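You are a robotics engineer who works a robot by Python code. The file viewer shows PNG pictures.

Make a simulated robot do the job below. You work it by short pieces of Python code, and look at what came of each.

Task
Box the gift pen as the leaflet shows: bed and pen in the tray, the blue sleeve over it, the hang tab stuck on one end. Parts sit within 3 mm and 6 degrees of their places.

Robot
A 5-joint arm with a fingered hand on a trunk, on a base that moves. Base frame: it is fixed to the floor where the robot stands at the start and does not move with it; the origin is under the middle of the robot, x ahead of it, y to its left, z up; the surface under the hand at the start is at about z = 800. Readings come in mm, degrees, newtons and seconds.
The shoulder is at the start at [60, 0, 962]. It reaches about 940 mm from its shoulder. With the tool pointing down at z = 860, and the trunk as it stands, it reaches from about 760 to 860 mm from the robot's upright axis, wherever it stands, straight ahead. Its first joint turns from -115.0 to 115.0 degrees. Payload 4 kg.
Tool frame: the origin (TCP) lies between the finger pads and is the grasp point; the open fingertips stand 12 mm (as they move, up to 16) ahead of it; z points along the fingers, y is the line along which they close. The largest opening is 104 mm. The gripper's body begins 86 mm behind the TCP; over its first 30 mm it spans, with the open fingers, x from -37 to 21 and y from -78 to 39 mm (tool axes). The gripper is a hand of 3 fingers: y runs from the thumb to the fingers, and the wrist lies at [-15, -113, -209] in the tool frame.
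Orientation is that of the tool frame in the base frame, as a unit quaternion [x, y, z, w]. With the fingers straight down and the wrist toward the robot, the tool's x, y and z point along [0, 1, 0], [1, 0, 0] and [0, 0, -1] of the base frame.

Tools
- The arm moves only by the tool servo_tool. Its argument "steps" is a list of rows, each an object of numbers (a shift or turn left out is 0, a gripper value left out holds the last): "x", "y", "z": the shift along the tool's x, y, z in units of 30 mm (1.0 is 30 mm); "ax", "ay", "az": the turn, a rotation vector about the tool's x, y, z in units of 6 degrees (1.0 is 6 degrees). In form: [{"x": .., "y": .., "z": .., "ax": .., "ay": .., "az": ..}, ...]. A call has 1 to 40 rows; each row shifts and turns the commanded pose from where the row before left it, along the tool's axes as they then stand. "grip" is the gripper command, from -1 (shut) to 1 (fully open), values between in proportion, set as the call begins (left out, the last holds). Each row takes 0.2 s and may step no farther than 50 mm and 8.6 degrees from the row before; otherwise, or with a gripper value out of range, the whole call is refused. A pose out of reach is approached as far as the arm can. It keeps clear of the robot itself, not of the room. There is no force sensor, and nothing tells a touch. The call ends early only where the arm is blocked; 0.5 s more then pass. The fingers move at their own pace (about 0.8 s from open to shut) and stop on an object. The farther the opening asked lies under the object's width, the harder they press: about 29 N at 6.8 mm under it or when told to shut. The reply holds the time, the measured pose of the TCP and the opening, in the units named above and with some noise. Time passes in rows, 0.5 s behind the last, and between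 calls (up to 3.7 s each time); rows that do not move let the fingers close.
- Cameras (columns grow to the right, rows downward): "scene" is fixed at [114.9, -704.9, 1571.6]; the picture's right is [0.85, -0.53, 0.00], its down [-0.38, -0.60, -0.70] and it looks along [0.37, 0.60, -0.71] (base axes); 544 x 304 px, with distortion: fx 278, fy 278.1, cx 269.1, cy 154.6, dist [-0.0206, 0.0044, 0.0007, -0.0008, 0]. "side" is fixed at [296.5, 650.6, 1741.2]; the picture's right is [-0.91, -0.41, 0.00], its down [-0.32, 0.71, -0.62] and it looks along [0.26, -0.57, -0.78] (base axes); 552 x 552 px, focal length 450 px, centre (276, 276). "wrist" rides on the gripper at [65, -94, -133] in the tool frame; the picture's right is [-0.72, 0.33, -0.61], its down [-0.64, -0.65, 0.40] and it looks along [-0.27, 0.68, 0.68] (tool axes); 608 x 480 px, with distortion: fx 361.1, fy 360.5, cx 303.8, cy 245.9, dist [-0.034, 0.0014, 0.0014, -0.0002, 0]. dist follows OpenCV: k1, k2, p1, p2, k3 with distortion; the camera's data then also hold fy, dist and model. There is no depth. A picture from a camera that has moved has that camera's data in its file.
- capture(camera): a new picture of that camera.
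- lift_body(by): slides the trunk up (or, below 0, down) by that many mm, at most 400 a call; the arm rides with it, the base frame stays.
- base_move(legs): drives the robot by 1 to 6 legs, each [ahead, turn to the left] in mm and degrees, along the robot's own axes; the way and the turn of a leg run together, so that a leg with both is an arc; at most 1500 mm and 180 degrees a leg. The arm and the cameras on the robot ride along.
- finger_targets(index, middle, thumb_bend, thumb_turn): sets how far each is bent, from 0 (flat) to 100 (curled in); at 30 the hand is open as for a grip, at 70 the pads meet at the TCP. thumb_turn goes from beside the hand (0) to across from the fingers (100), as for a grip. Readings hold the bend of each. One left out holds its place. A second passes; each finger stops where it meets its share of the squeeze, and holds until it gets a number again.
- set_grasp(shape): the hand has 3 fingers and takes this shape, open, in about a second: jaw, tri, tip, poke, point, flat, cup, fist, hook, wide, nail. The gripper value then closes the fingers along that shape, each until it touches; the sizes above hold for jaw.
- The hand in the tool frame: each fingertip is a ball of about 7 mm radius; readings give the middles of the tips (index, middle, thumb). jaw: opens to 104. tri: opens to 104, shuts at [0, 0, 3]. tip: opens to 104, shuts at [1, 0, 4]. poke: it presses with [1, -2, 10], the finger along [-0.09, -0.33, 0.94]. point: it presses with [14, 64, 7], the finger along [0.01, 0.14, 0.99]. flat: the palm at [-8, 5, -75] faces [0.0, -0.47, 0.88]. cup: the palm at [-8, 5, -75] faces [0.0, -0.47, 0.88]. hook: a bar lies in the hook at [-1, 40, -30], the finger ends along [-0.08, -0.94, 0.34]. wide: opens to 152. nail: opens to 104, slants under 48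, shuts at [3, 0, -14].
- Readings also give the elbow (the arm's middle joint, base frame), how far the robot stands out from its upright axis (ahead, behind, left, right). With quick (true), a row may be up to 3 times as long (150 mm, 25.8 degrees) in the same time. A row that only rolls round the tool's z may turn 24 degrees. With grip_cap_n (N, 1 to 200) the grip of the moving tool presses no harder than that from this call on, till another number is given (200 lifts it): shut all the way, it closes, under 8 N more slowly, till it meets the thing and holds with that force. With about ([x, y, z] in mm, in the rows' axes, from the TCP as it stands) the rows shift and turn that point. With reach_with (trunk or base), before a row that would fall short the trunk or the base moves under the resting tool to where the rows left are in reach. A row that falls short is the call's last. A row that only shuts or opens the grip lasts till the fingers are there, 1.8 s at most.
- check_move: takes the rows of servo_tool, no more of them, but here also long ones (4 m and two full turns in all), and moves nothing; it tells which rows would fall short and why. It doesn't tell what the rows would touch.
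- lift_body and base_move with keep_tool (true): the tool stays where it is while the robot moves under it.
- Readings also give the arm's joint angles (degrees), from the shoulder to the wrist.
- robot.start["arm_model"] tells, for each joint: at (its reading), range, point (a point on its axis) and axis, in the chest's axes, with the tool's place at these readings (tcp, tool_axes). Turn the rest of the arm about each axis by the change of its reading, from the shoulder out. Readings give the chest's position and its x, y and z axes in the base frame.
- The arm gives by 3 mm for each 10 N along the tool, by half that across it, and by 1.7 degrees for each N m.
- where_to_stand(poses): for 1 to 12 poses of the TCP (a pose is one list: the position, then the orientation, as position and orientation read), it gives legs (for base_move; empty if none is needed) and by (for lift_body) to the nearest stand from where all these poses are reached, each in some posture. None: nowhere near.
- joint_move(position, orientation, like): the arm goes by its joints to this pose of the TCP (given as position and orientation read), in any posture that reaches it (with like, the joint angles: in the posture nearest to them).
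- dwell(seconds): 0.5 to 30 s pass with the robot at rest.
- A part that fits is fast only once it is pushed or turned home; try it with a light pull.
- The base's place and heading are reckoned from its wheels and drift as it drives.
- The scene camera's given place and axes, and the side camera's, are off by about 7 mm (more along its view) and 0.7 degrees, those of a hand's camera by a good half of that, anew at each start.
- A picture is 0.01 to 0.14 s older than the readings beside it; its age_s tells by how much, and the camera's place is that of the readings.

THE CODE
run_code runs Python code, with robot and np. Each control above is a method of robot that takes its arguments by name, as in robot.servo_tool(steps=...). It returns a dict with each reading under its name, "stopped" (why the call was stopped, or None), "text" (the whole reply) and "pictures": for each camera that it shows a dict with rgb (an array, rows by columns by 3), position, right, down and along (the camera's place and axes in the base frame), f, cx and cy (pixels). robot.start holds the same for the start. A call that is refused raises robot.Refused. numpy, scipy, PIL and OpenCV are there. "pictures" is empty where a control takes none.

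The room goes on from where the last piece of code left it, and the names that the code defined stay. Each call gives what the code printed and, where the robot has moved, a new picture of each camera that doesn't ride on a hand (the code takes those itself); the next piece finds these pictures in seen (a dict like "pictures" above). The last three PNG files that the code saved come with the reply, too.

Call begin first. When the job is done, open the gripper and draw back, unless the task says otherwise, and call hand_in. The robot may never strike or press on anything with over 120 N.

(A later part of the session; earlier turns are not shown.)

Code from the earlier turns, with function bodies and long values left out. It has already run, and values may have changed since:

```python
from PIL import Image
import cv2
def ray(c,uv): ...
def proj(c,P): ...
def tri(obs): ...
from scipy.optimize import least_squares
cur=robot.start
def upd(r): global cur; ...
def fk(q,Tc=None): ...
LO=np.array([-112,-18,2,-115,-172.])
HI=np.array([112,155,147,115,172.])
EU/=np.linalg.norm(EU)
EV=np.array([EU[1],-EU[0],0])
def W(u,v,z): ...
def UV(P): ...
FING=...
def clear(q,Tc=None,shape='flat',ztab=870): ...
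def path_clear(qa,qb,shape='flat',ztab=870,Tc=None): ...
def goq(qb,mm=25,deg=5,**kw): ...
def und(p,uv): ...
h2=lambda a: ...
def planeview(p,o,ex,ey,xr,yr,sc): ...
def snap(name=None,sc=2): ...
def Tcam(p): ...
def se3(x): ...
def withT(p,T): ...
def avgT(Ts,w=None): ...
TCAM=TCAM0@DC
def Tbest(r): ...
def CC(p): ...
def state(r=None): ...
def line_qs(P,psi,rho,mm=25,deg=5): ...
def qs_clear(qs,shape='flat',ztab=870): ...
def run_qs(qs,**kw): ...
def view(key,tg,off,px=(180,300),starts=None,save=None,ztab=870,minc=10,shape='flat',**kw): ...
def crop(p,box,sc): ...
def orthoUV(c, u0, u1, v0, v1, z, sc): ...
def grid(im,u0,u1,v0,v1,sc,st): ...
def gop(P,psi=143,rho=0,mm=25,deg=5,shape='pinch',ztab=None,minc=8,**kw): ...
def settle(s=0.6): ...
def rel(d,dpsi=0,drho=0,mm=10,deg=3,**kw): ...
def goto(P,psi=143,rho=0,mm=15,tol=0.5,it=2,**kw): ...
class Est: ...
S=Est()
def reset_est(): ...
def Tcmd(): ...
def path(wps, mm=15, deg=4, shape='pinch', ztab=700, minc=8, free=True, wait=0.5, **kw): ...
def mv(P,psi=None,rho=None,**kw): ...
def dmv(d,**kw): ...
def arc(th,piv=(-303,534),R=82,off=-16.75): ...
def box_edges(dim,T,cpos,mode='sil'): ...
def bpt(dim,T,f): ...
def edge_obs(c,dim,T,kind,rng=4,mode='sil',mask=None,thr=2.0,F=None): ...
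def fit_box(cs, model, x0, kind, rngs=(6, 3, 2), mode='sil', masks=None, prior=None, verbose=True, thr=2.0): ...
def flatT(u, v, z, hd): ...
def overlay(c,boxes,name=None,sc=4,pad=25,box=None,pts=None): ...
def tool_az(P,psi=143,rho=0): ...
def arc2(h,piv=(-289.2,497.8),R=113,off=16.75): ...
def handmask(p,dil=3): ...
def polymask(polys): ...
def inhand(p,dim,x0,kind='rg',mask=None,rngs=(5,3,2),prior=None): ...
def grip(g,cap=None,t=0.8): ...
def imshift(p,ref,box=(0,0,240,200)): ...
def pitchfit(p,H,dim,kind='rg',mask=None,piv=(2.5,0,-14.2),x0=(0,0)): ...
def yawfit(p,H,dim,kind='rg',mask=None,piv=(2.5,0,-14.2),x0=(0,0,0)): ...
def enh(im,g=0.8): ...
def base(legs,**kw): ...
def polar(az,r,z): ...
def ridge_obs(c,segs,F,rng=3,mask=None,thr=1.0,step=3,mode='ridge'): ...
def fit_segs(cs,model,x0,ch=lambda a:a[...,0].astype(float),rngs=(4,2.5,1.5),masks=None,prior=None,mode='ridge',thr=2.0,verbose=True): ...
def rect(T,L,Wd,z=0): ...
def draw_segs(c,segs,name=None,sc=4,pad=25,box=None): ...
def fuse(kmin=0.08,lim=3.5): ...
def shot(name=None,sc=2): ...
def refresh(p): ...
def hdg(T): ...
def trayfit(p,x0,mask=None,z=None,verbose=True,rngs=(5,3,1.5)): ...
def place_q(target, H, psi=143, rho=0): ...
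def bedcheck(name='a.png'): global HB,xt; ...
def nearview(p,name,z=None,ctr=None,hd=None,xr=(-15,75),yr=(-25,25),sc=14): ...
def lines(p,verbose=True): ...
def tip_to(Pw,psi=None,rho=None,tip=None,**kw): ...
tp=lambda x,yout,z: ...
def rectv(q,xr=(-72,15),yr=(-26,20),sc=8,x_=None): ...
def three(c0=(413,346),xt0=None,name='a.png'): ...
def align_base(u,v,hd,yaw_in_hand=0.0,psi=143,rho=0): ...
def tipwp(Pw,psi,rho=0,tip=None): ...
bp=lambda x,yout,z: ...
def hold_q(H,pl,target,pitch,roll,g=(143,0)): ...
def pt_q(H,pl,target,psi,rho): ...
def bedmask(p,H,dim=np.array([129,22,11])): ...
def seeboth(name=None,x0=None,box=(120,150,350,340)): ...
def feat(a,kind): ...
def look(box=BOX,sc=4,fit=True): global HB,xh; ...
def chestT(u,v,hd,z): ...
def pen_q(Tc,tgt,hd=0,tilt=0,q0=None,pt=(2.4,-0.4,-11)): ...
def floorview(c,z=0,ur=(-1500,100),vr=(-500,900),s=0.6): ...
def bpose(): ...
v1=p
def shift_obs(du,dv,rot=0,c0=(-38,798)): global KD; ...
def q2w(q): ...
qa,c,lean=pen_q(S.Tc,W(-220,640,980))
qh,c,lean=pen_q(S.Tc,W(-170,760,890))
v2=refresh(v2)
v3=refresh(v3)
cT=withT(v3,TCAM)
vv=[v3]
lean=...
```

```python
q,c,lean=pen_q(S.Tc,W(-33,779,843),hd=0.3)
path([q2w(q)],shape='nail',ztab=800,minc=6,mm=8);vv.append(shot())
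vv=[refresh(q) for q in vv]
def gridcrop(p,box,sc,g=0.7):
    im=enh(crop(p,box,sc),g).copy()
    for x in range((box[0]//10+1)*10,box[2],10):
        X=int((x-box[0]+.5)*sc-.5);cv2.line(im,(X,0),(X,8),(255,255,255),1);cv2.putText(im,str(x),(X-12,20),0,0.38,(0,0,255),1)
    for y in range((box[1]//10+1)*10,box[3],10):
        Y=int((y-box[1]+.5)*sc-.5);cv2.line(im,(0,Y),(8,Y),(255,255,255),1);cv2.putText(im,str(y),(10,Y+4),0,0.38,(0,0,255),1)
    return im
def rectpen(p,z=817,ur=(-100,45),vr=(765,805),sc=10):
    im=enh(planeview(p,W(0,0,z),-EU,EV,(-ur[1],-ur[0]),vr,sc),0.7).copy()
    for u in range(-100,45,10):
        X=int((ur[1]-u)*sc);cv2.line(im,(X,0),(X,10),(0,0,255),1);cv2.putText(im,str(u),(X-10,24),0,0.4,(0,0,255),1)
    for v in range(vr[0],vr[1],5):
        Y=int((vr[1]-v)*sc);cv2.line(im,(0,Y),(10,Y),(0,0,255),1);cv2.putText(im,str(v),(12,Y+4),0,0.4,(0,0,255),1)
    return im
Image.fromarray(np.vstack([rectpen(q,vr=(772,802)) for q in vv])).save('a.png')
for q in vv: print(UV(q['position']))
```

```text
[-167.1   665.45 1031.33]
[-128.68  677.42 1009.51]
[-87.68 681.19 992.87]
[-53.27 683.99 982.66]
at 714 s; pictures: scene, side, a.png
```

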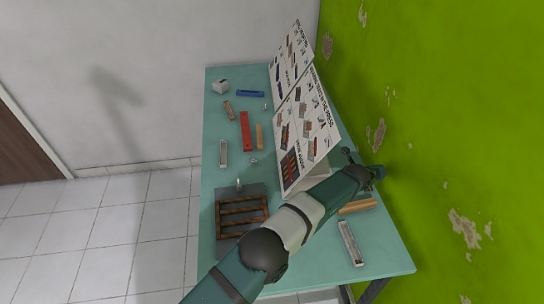

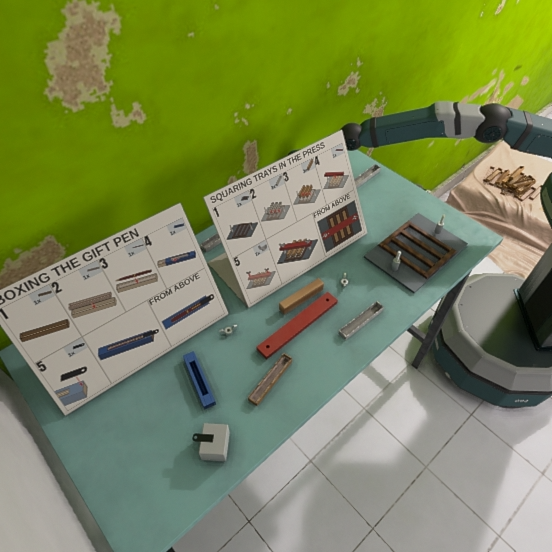

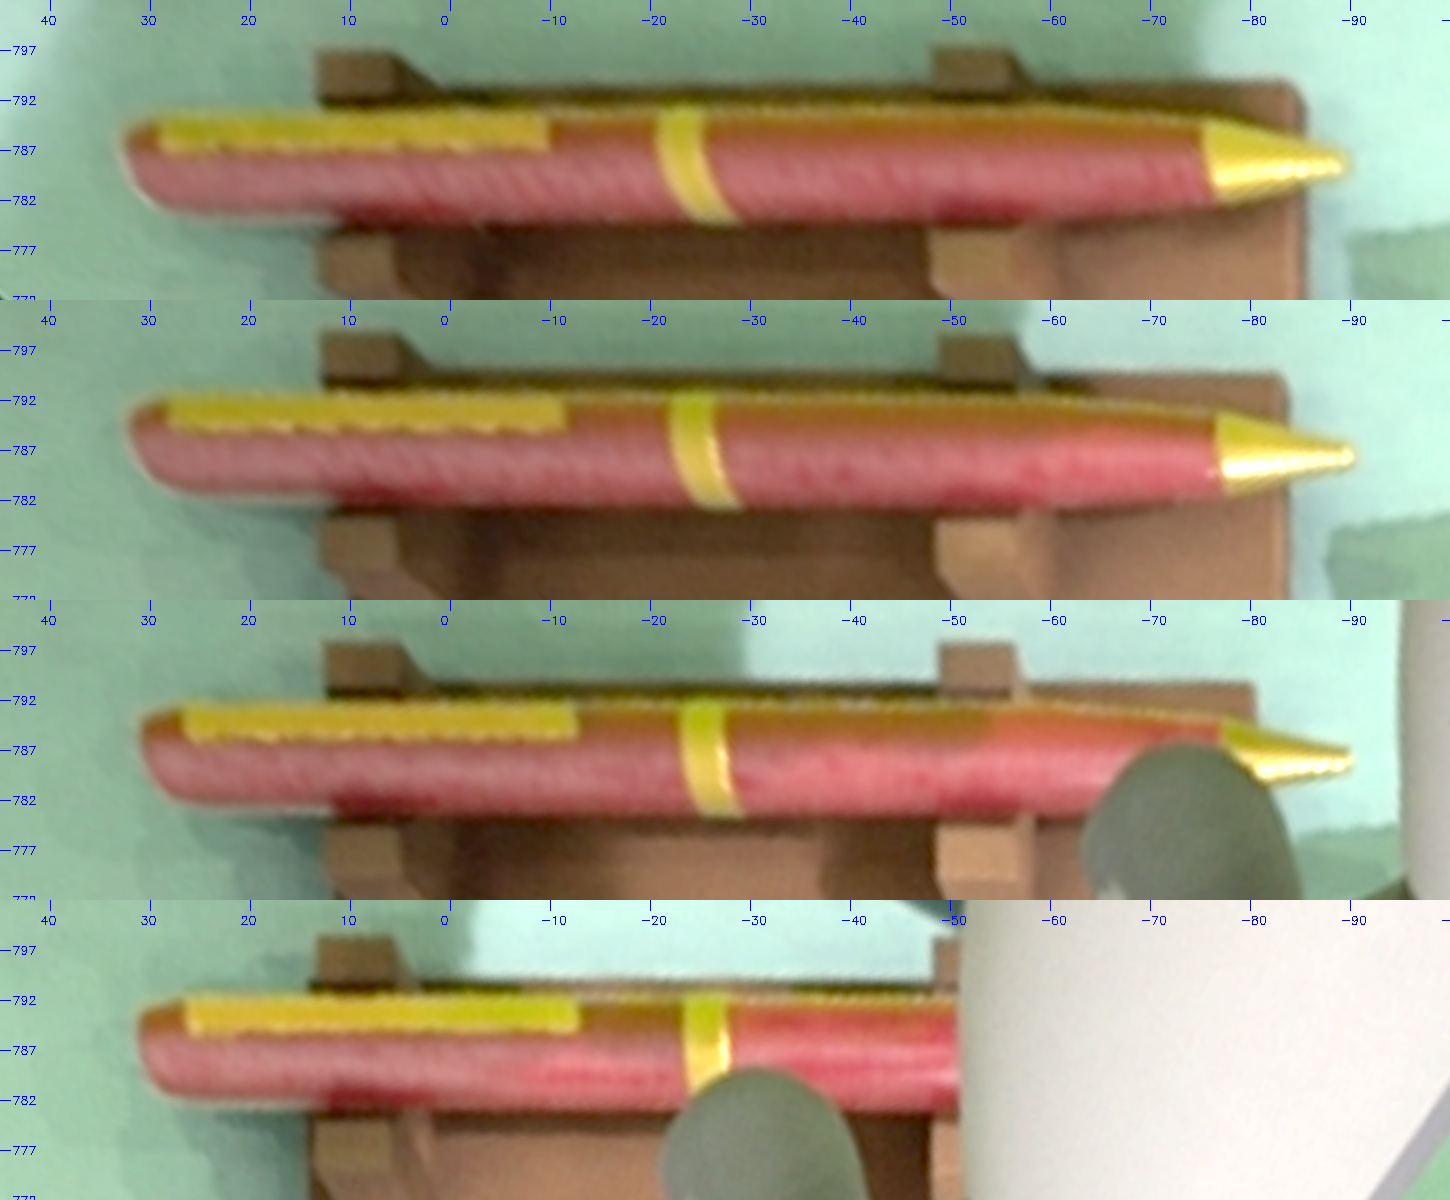

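```python
cT=withT(vv[-1],TCAM);o=np.array(cT['position'])
Image.fromarray(gridcrop(vv[-1],(240,170,440,440),5,0.6)).save('a.png')
for nm,u,xs__ in[('mid disc',(688,603),(-3,-1.5,0)),('idx DIP',(657,495),(9,11)),('idx PIP',(728,412),(9,11)),('thumb IP',(543,770),(10,12))]:
    d=ray(cT,[h2(u)])[0];print(nm,[(o+d*(xx-o[0])/d[0]).round(1) for xx in xs__])
PT=(2.4,-0.6,-12.8)
qg,c,lean=pen_q(S.Tc,W(-28,786.6,817.5),hd=0.2,pt=PT);Tg=fk(qg,S.Tc);print(qg,lean,clear(qg,S.Tc,'nail',800))
for pl in[(-9.4,-3.5,-47),(-9.4,10,-35),(-9.4,15,-30),(-9.4,30,-45)]: print(pl,UV((Tg@np.r_[pl,1])[:3]))
```

```text
mid disc [array([ -3. ,   2.4, -30.3]), array([ -1.5,   0.3, -32.6]), array([  0. ,  -1.8, -34.9])]
idx DIP [array([  9. ,  33.6, -18.9]), array([ 11. ,  29.2, -23. ])]
idx PIP [array([  9. ,  55.7, -37. ]), array([ 11. ,  50.5, -40.4])]
thumb IP [array([ 10. , -44.7, -24.3]), array([ 12. , -46.5, -28.3])]
[ 8.6  78.23 28.25 24.08 49.83] 35.49918472744835 {'l2': 54.283637219850334, 'l1': 397.3901781315304, 'wallb': 2.872505662874225, 'walll': 896.0181570895602, 'press': 137.04446486520197, 'table': 9.2446719888693}
(-9.4, -3.5, -47) [-57.46 783.6  838.49]
(-9.4, 10, -35) [-50.53 797.12 828.72]
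(-9.4, 15, -30) [-47.65 802.13 824.65]
(-9.4, 30, -45) [-56.41 817.1  836.86]
at 714 s; pictures: a.png
```

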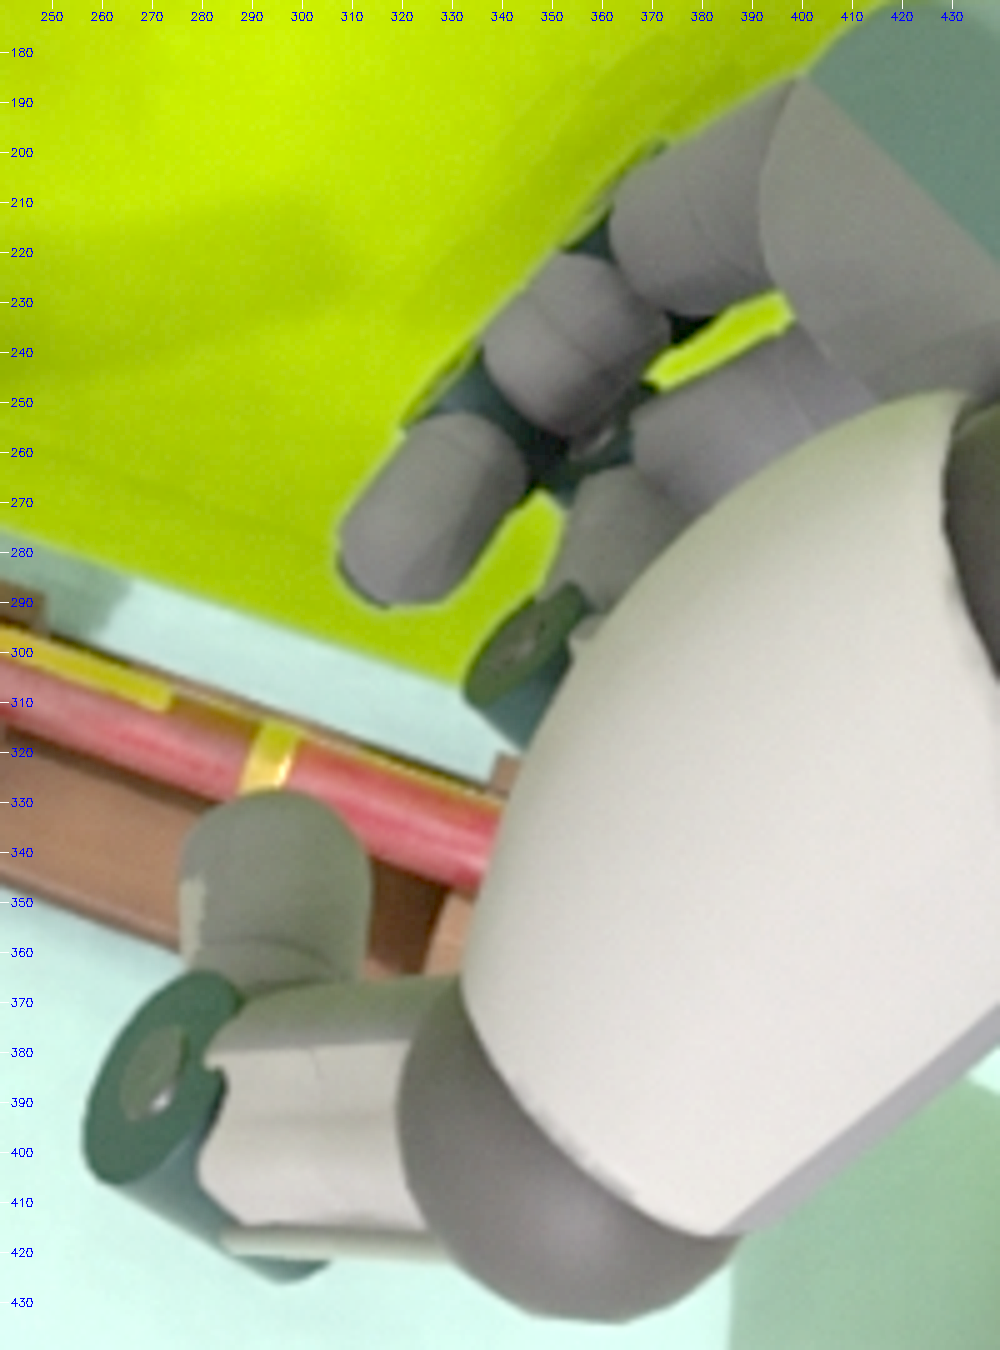

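```python
wp=[q2w(pen_q(S.Tc,W(*t),hd=0.3)[0]) for t in((-75,774,858),(-130,765,885),(-170,740,905))]
path(wp,shape='nail',ztab=800,minc=6,mm=12)
upd(robot.set_grasp(shape='tip'));grip(-0.82,cap=5);pA=shot()
grip(-0.55,cap=5);pB=shot()
Image.fromarray(np.hstack([gridcrop(q,(220,160,440,440),4,0.6) for q in(pA,pB)])).save('a.png')
```

```text
grip -0.82 gap 11.1 [[1.5, 11.5, 4.7], [-8.5, -4.2, -47.2], [-0.2, -12.6, 2.9]] [67.0, 93.0, 66.0, 100.0]
grip -0.55 gap 25.1 [[0.3, 17.9, 3.5], [-8.5, -4.2, -47.2], [-0.8, -20.2, 3.6]] [61.0, 93.0, 60.0, 100.0]
at 724 s; pictures: scene, side, a.png
```

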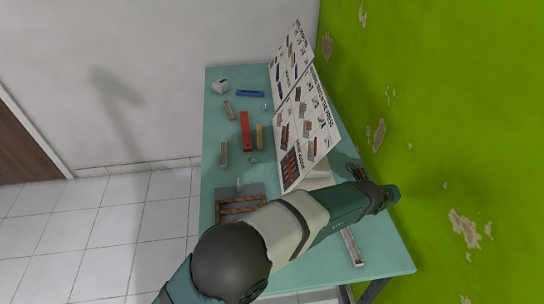

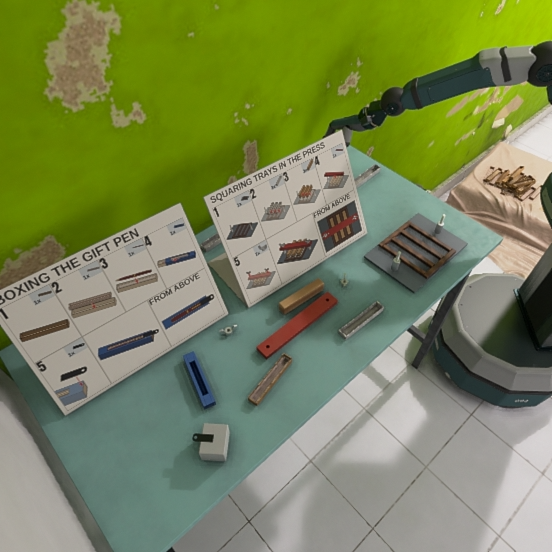

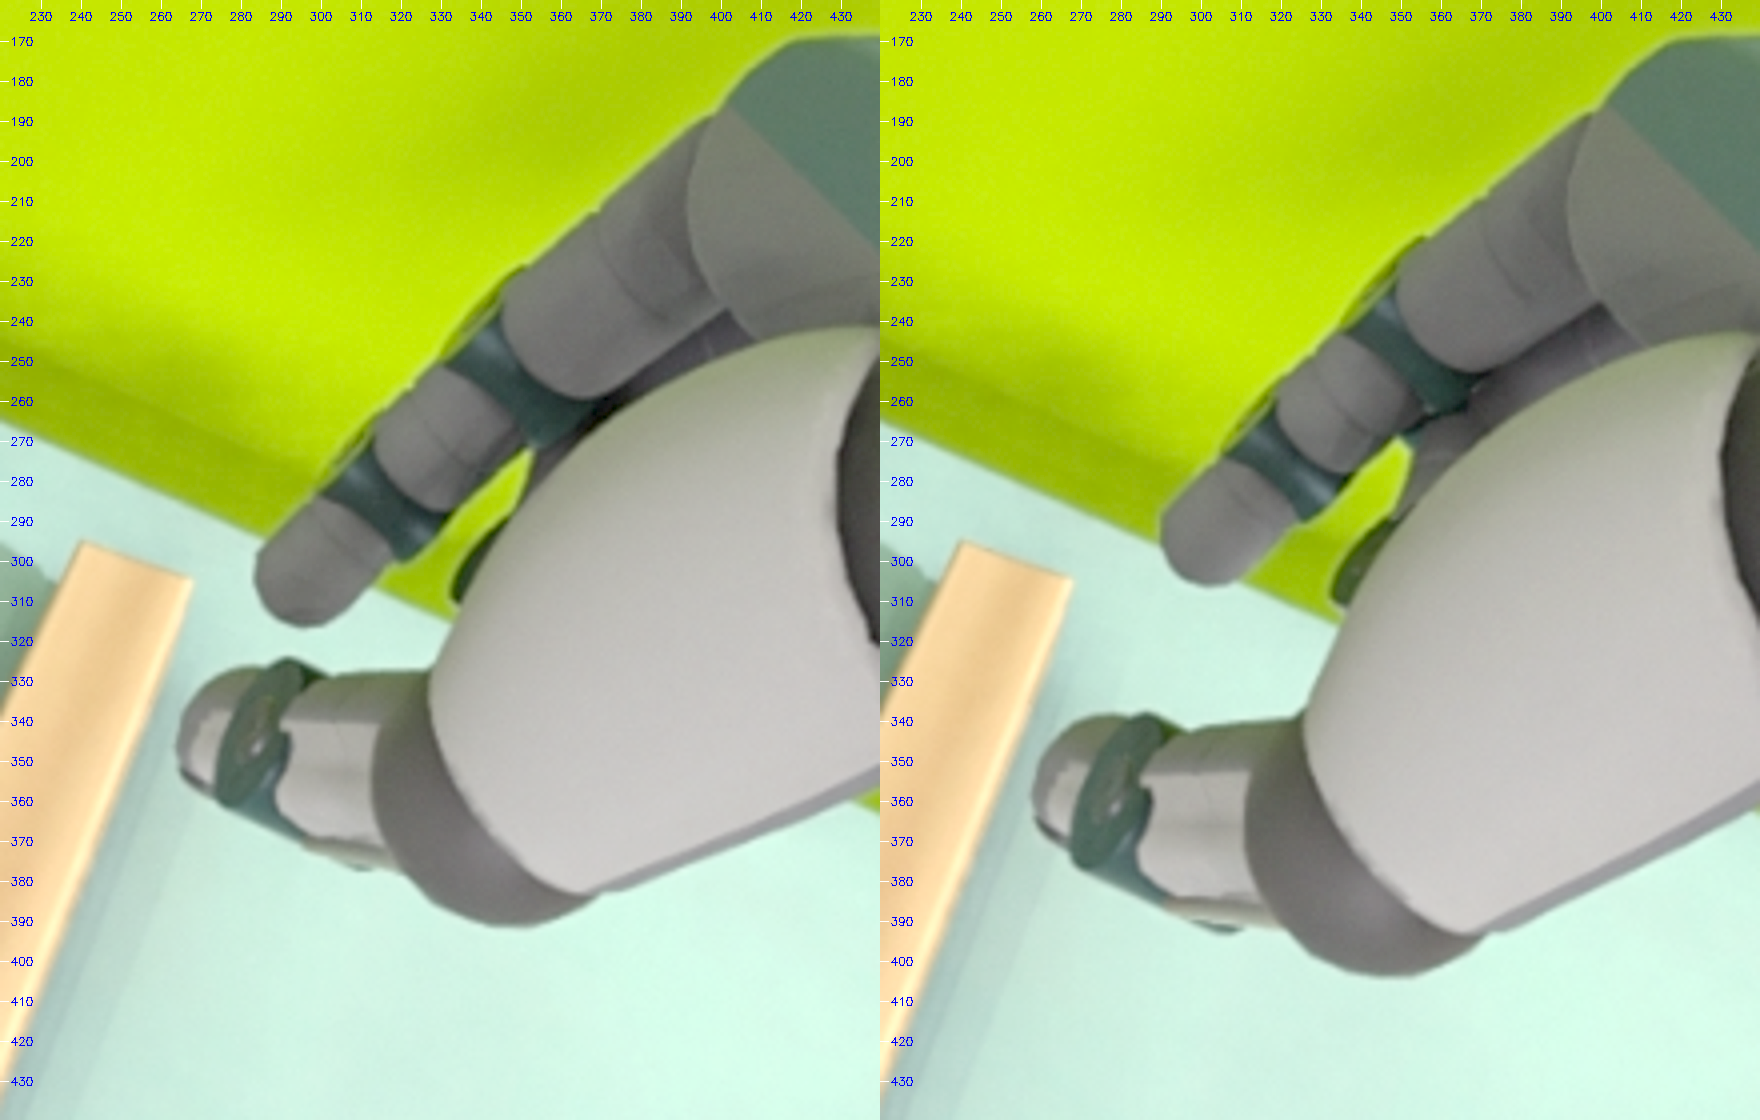

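```python
PT=(0.5,-0.7,3.5)
FING['tip']=[((0,28,-65),20),((1,28,-35),12),((1,23,-15),10),((0.5,18,3.5),8),((-9,2,-33),10),((0,-35,-60),28),((0,-30,-25),13),((-0.5,-20,3.5),9)]
pq=lambda u,v,z,**k: pen_q(S.Tc,W(u,v,z),hd=0.2,pt=PT,q0=S.q,**k)
for t in((-130,775,870),(-75,783,848),(-36,786.6,835),(-28,786.6,817.5)):
    q,c,lean=pq(*t);print(t,q.round(1),round(lean,1),{k:round(x) for k,x in clear(q,S.Tc,'tip',800).items()})
path([q2w(pq(*t)[0]) for t in((-130,775,870),(-75,783,848),(-33,786.6,833))],shape='tip',ztab=800,minc=6,mm=10)
p=shot('b.png');Image.fromarray(rectpen(p,vr=(765,805))).save('a.png');print(UV((Tcmd()@np.r_[PT,1])[:3]),S.e)
```

```text
(-130, 775, 870) [14.3 53.7 62.  19.2 41.5] 28.0 {'l2': 57, 'l1': 481, 'wallb': 19, 'walll': 986, 'press': 238, 'table': 61}
(-75, 783, 848) [11.4 63.1 49.  20.8 45.6] 31.6 {'l2': 50, 'l1': 437, 'wallb': 11, 'walll': 941, 'press': 204, 'table': 38}
(-36, 786.6, 835) [ 9.4 71.4 36.  23.9 48.6] 34.3 {'l2': 53, 'l1': 407, 'wallb': 9, 'walll': 908, 'press': 172, 'table': 25}
(-28, 786.6, 817.5) [ 9.  74.7 32.6 23.6 49.2] 34.9 {'l2': 54, 'l1': 402, 'wallb': 8, 'walll': 900, 'press': 155, 'table': 8}
[-33.2  786.35 832.97] [-2.47 -0.66 -0.21]
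at 728 s; pictures: scene, side, b.png, a.png
```

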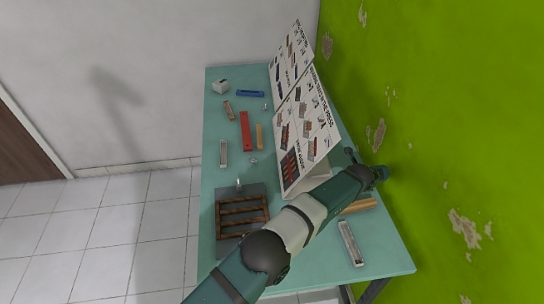

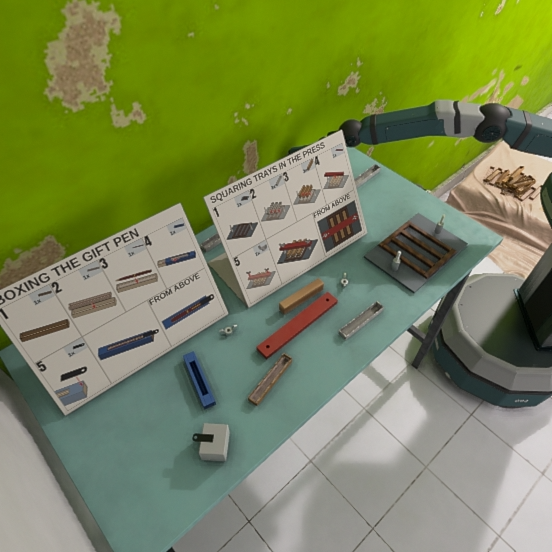

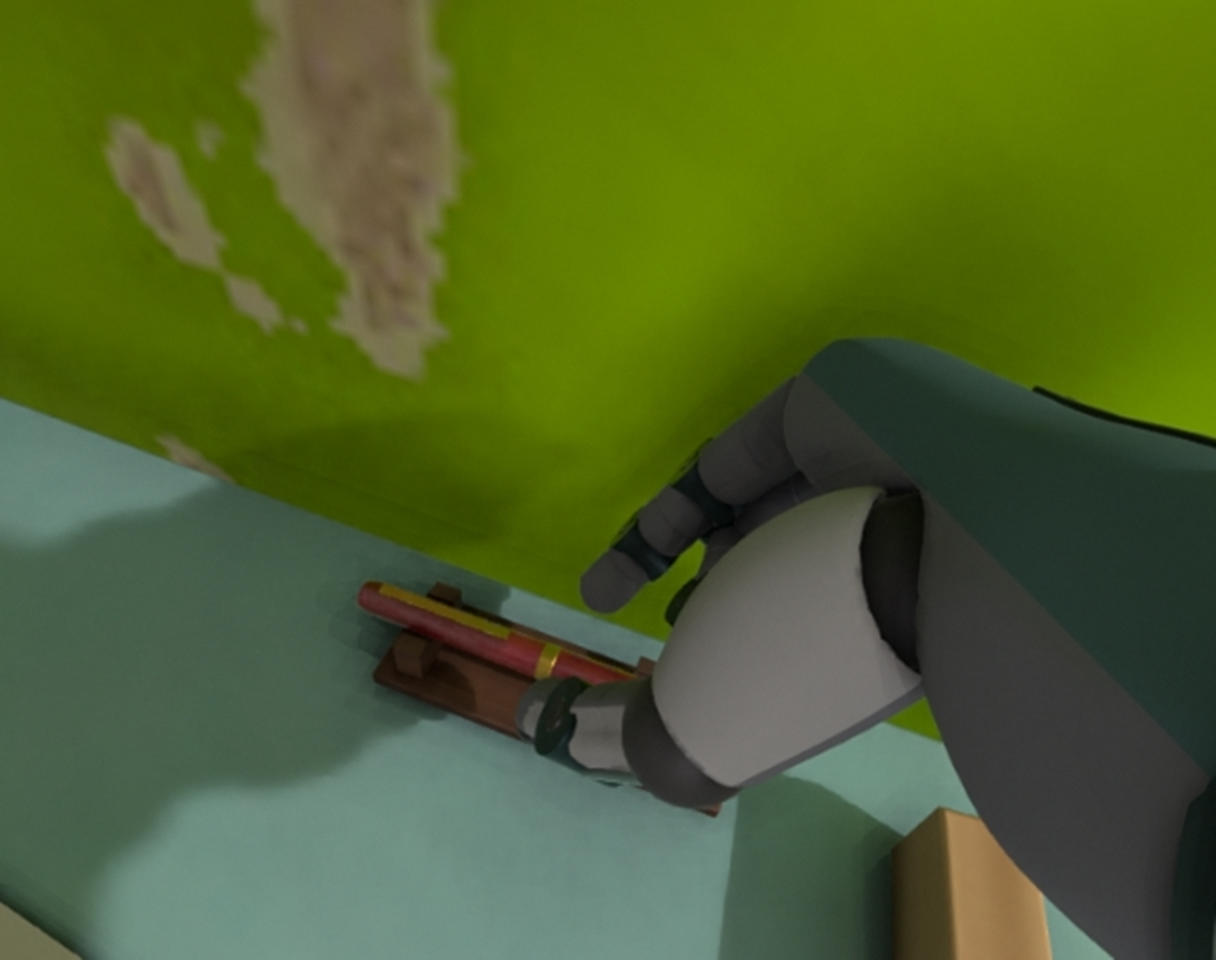

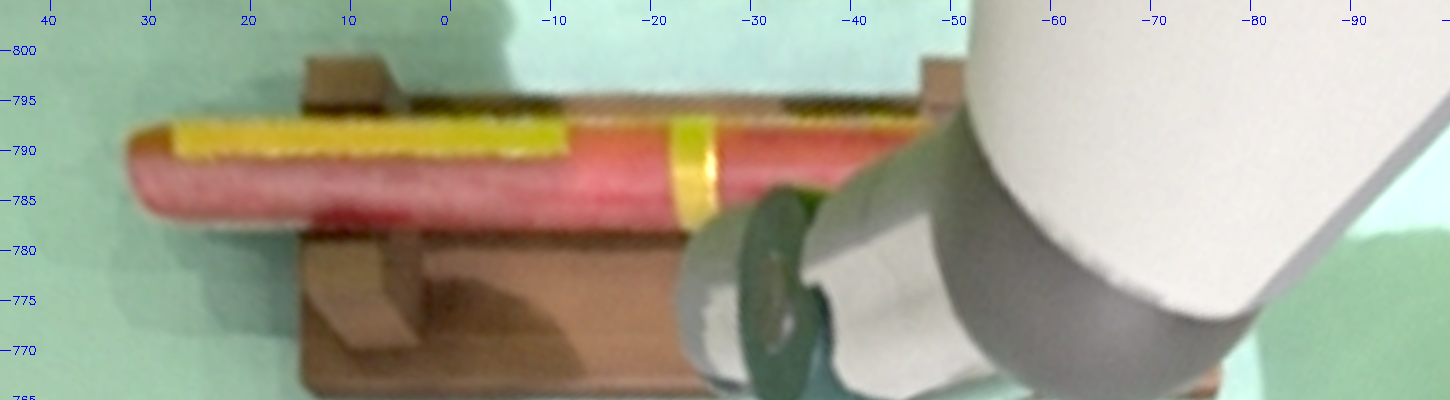

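```python
path([q2w(pq(-27.3,787.3,817.7)[0])],shape='tip',ztab=800,minc=4,mm=3)
g0=shot();print(S.e)
grip(-1,cap=4,t=1.2);g1=shot()
upd(robot.dwell(seconds=5));print(cur['finger_gap'],cur['fingertips']);g2=shot()
PB=(170,255,350,385)
Image.fromarray(np.vstack([np.hstack([enh(crop(q,PB,5),0.6) for q in r]) for r in((g0,g1),(g2,g2))])).save('a.png')
```

```text
[ 0.01  1.43 -0.16]
grip -1 gap 5.7 [[0.8, 9.0, 4.1], [-9.4, -1.8, -55.2], [0.4, -11.3, 3.2]] [68.0, 98.0, 67.0, 100.0]
6.1 [[0.8, 9.0, 4.1], [-9.4, -1.8, -55.2], [0.4, -11.3, 3.2]]
at 738 s; pictures: scene, side, a.png
```

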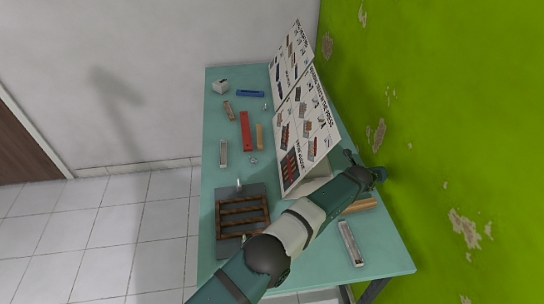

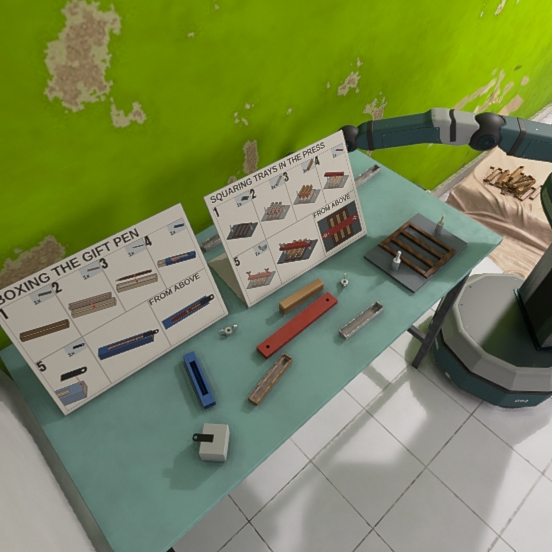

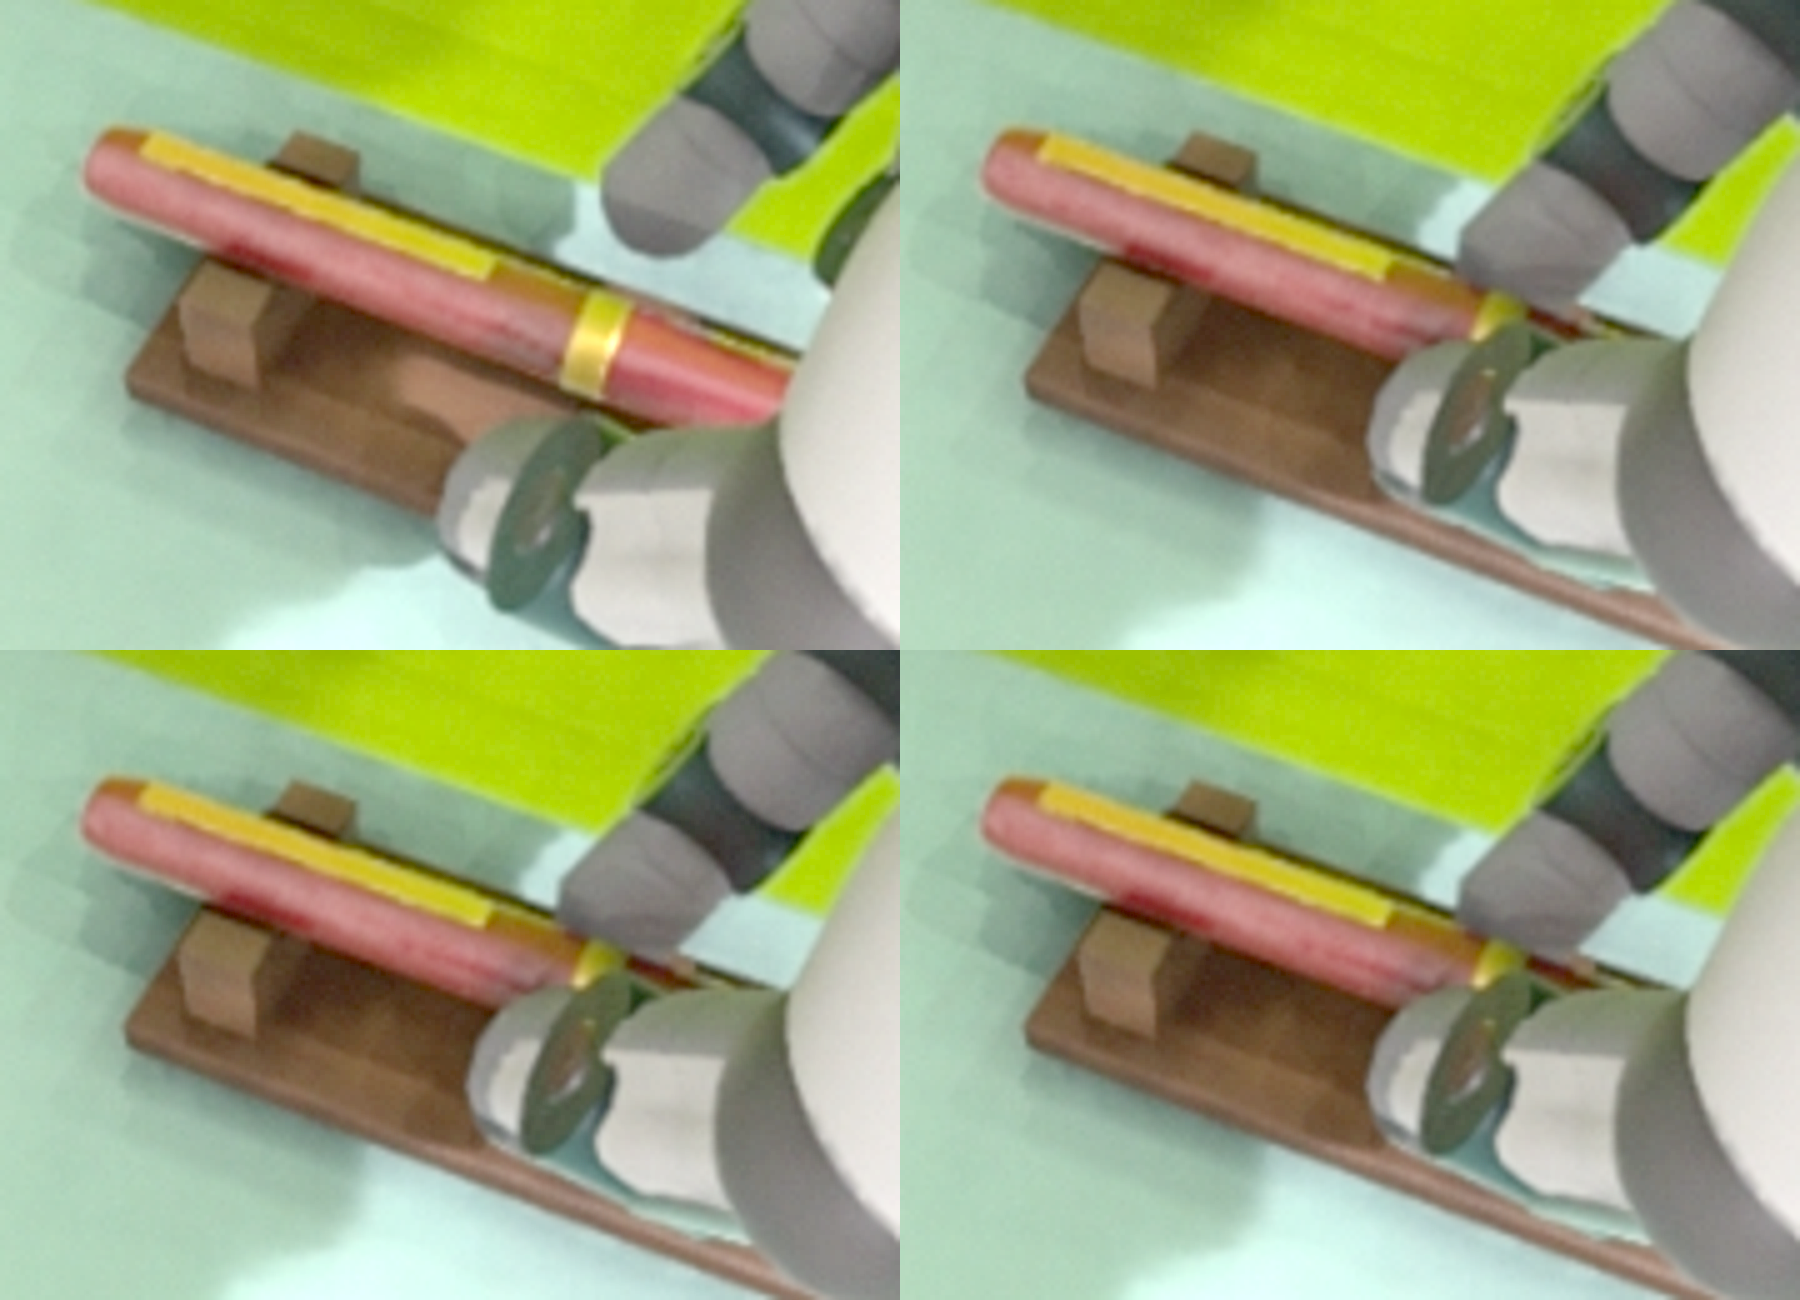

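```python
T_pen0=flatT(-28.5,787.3,817.6,0.2)
HP0=np.linalg.inv(Tcmd())@T_pen0;print(HP0.round(2))
dmv([0,0,6],mm=2,shape='tip',minc=2);g3=shot();print(cur['finger_gap'])
upd(robot.dwell(seconds=8));g4=shot();print(cur['finger_gap'])
upd(robot.dwell(seconds=8));g5=shot();print(cur['finger_gap'],cur['fingertips'])
def marks(im,box,sc,H):
    im=im.copy();c=withT(g2,TCAM)
    for u in (proj(c,[(H@[s,0,0,1])[:3] for s in np.arange(-60,61,10)])+.5-box[:2])*sc-.5: cv2.circle(im,(int(u[0]),int(u[1])),2,(0,0,255),-1)
    return im
Image.fromarray(np.vstack([np.hstack([marks(enh(crop(q,PB,5),0.6),PB,5,HP0) for q in r]) for r in((g2,g3),(g4,g5))])).save('a.png')
```

```text
[[ 0.82  0.    0.57 -0.65]
 [ 0.   -1.    0.   -0.63]
 [ 0.57  0.   -0.82  2.8 ]
 [ 0.    0.    0.    1.  ]]
6.1
6.1
6.1 [[0.8, 9.0, 4.1], [-9.4, -1.8, -55.2], [0.4, -11.3, 3.2]]
at 756 s; pictures: scene, side, a.png
```

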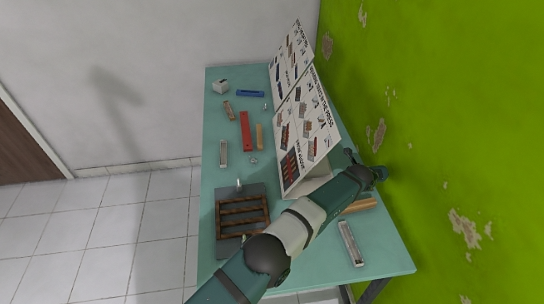

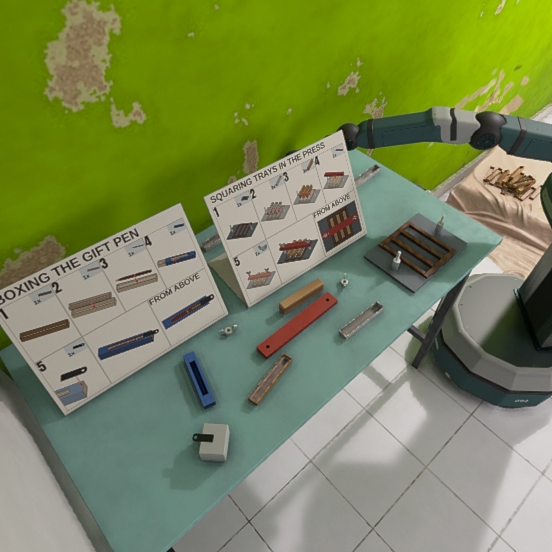

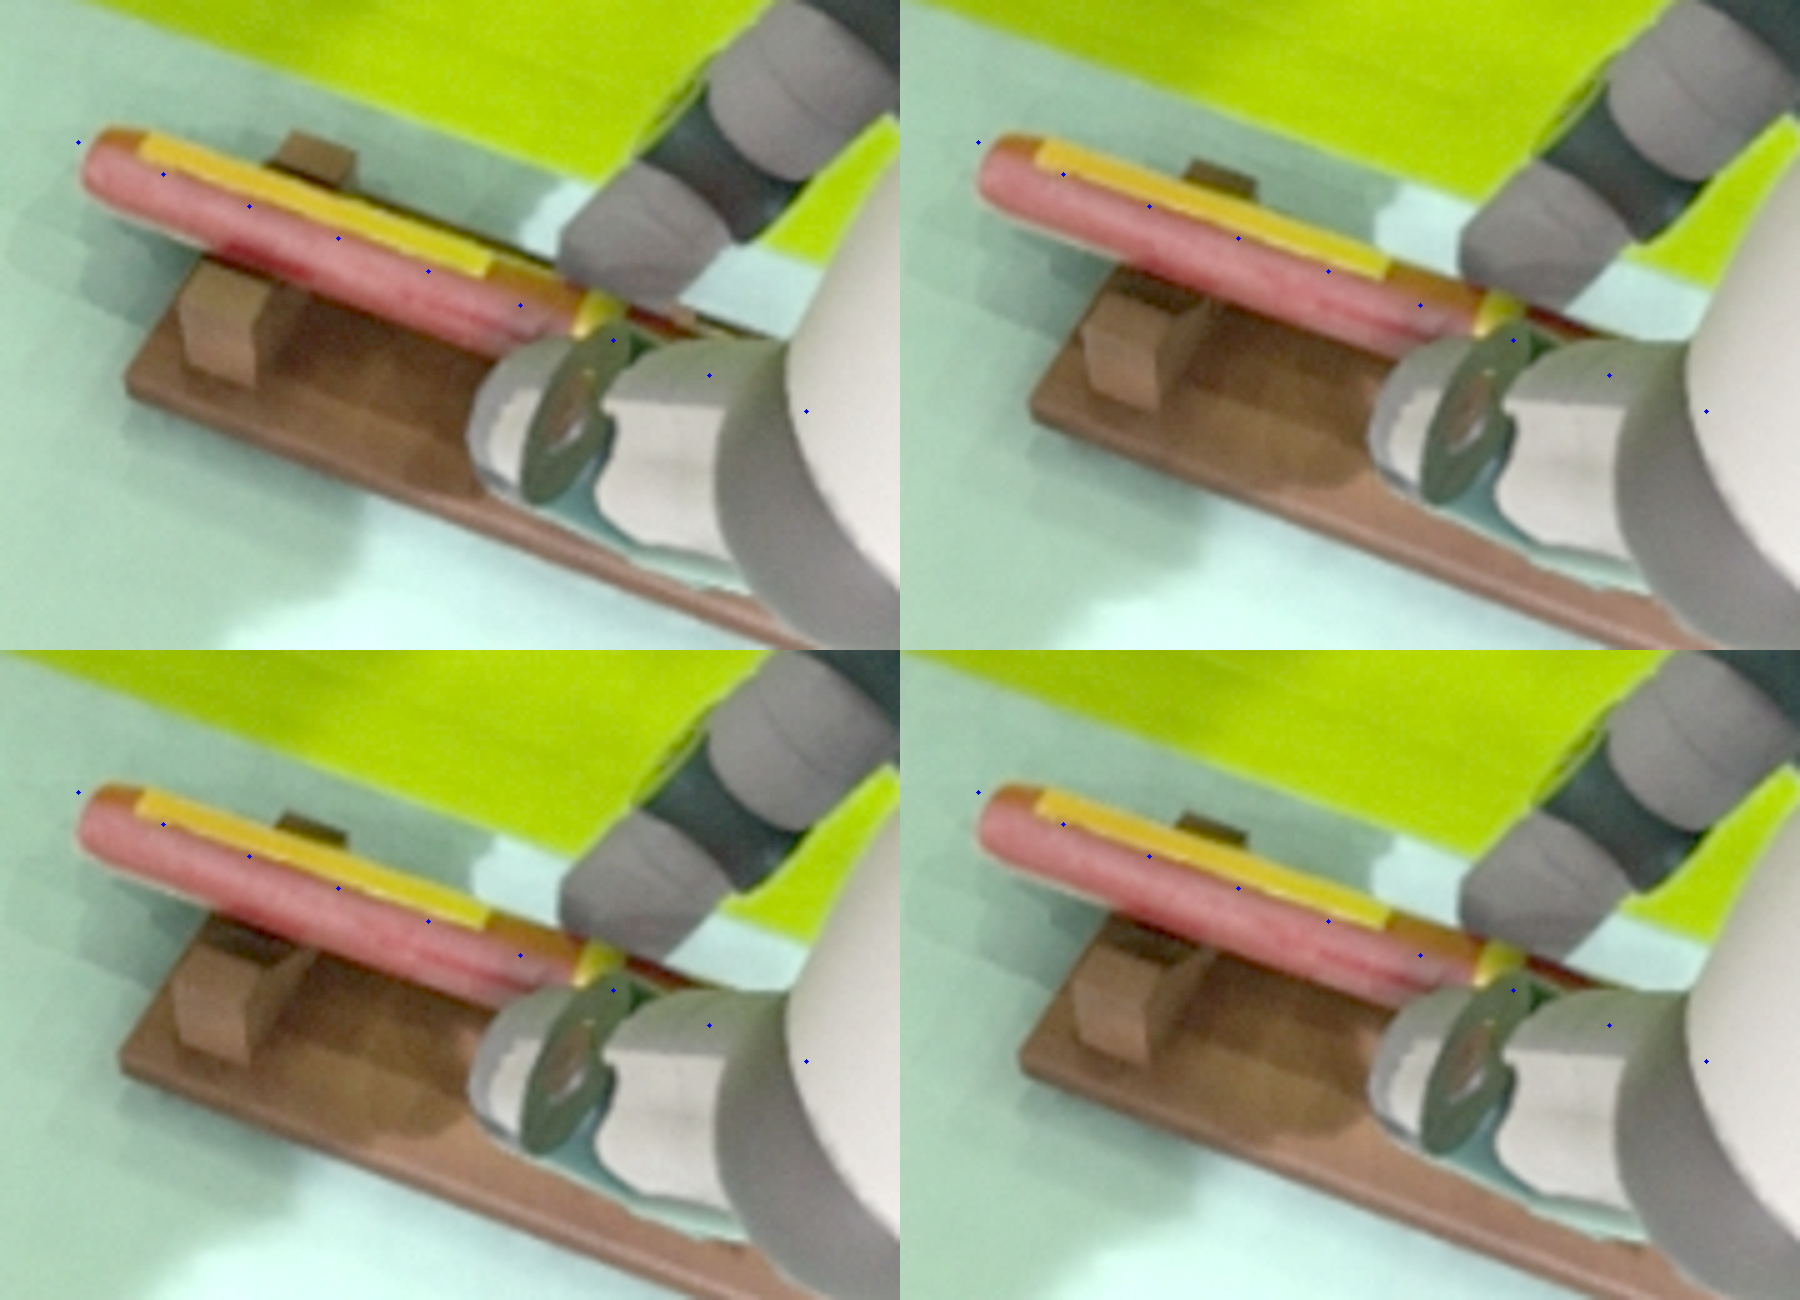

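```python
FING['pen']=FING['tip']+[(tuple((HP0@[s,0,0,1])[:3]),6) for s in(-60,-30,30,60)]
wp=[q2w(pq(*t)[0]) for t in((-29,785,838),(-45,781,852),(-80,778,860),(-130,770,878),(-180,750,900),(-240,650,970))]
path(wp,shape='pen',ztab=800,minc=4,mm=8,deg=2)
path([(polar(-25,560,1000),130,35)],shape='pen',ztab=800,minc=30,mm=12,deg=2)
g6=shot();print(cur['finger_gap'],UV(S.P),S.q)
Image.fromarray(np.hstack([marks(enh(crop(q,PB,5),0.6),PB,5,HP0) for q in(g5,g6)])).save('a.png')
# stand for placing the pen
def penplace_q(Tc,H,pl,target,pitch,roll,q0):
    def res(x):
        T=fk(x,Tc)@H
        return np.r_[(T@np.r_[pl,1])[:3]-target,200*(T[2,0]+np.sin(np.radians(pitch))),200*(T[2,1]-np.sin(np.radians(roll)))]
    o=least_squares(res,q0,bounds=(LO,HI));return o.x,o.cost,hdg(fk(o.x,Tc)@H)
for bu in(-100,-50,0,50):
    Tc=chestT(bu,-110,0,1100);q,c,h=penplace_q(Tc,HP0,(60,0,0),W(479,343,807),15,0,[50,50,80,10,35]);print(bu,q.round(),round(c,2),round(h,1),{k:round(x) for k,x in clear(q,Tc,'tip',800).items()})
```

```text
6.1 [-374.46  647.61  999.89] [ 28.33   6.58 117.09   6.32  34.99]
-100 [48. 51. 94. -6. 31.] 0.0 -17.5 {'l2': 153, 'l1': 152, 'wallb': 435, 'walll': 446, 'press': 253, 'table': 13}
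-50 [ 51.  47. 103. -11.  31.] 0.0 -14.2 {'l2': 156, 'l1': 155, 'wallb': 439, 'walll': 442, 'press': 256, 'table': 13}
0 [ 55.  44. 111. -16.  31.] 0.0 -10.6 {'l2': 159, 'l1': 159, 'wallb': 444, 'walll': 436, 'press': 260, 'table': 13}
50 [ 59.  41. 117. -20.  31.] 0.0 -6.5 {'l2': 162, 'l1': 163, 'wallb': 449, 'walll': 430, 'press': 266, 'table': 13}
at 769 s; pictures: scene, side, a.png
```

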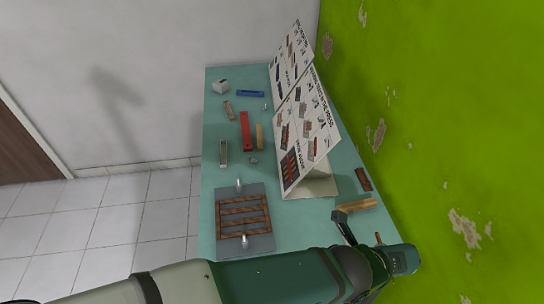

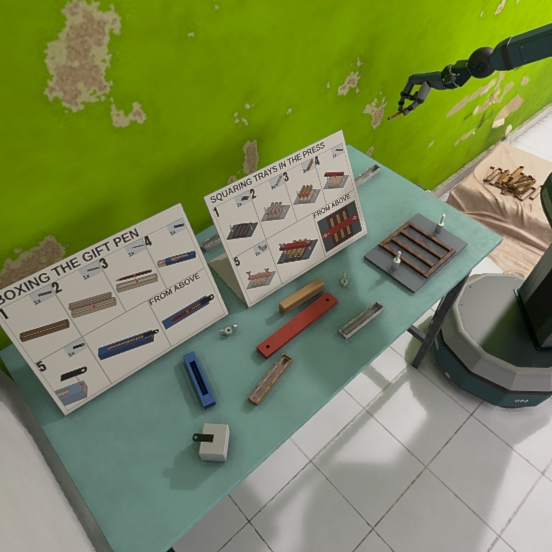

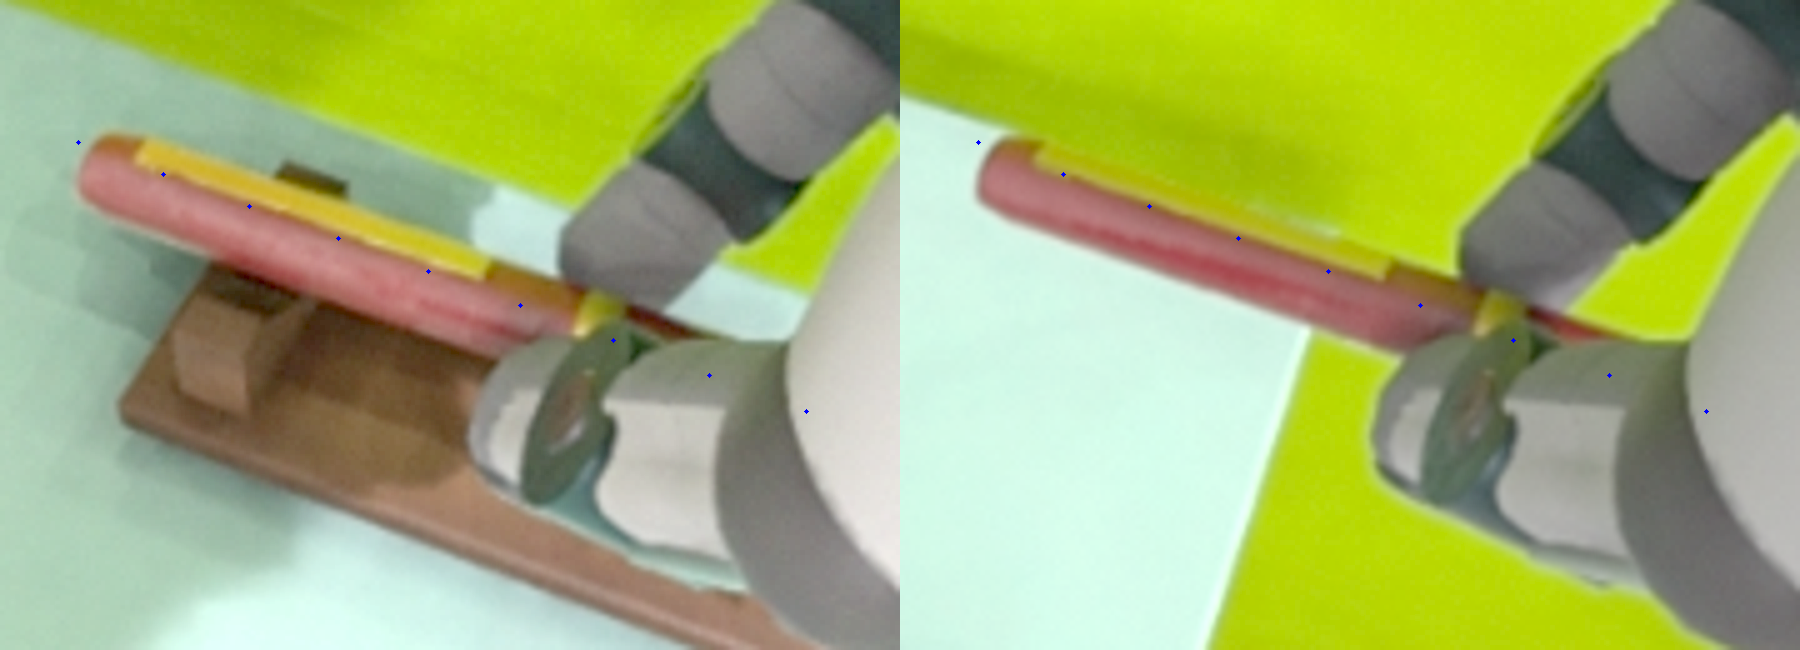

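```python
b=bpose();print(b)
base([[-15,0],[0,-(90-float(b[2]))],[-200,0]]);b=bpose();print(b,cur['finger_gap'])
base([[0,float(b[2])]]);b=bpose();print(b,cur['finger_gap'])
base([[float(-5-b[0]),0]]);b=bpose();print(b,cur['finger_gap'],UV(S.P))
g7=shot('b.png')
Image.fromarray(np.hstack([marks(enh(crop(q,PB,5),0.6),PB,5,HP0) for q in(g6,g7)])).save('a.png')
```

```text
[-618.12   83.33   44.31]
base [-375.4, -525.9, -23.3] uv [-632.43 -132.41] hd from +u -89.61 chest [-374.6, -524.2, 1000.2] shoulder [-630.    -72.36 1000.19]
[-632.43 -132.41   89.61] 6.2
base [-374.3, -523.6, 66.9] uv [-629.88 -132.33] hd from +u 0.59 chest [-374.5, -524.2, 1000.2] shoulder [-570.51 -132.98 1000.2 ]
[-629.88 -132.33   -0.59] 6.2
base [-122.5, 63.7, 67.7] uv [   9.1  -137.77] hd from +u 1.39 chest [-123.1, 63.6, 999.3] shoulder [  68.76 -139.46  999.3 ]
[   9.1  -137.77   -1.39] 6.2 [581.06  87.82 997.77]
at 783 s; pictures: scene, side, b.png, a.png
```

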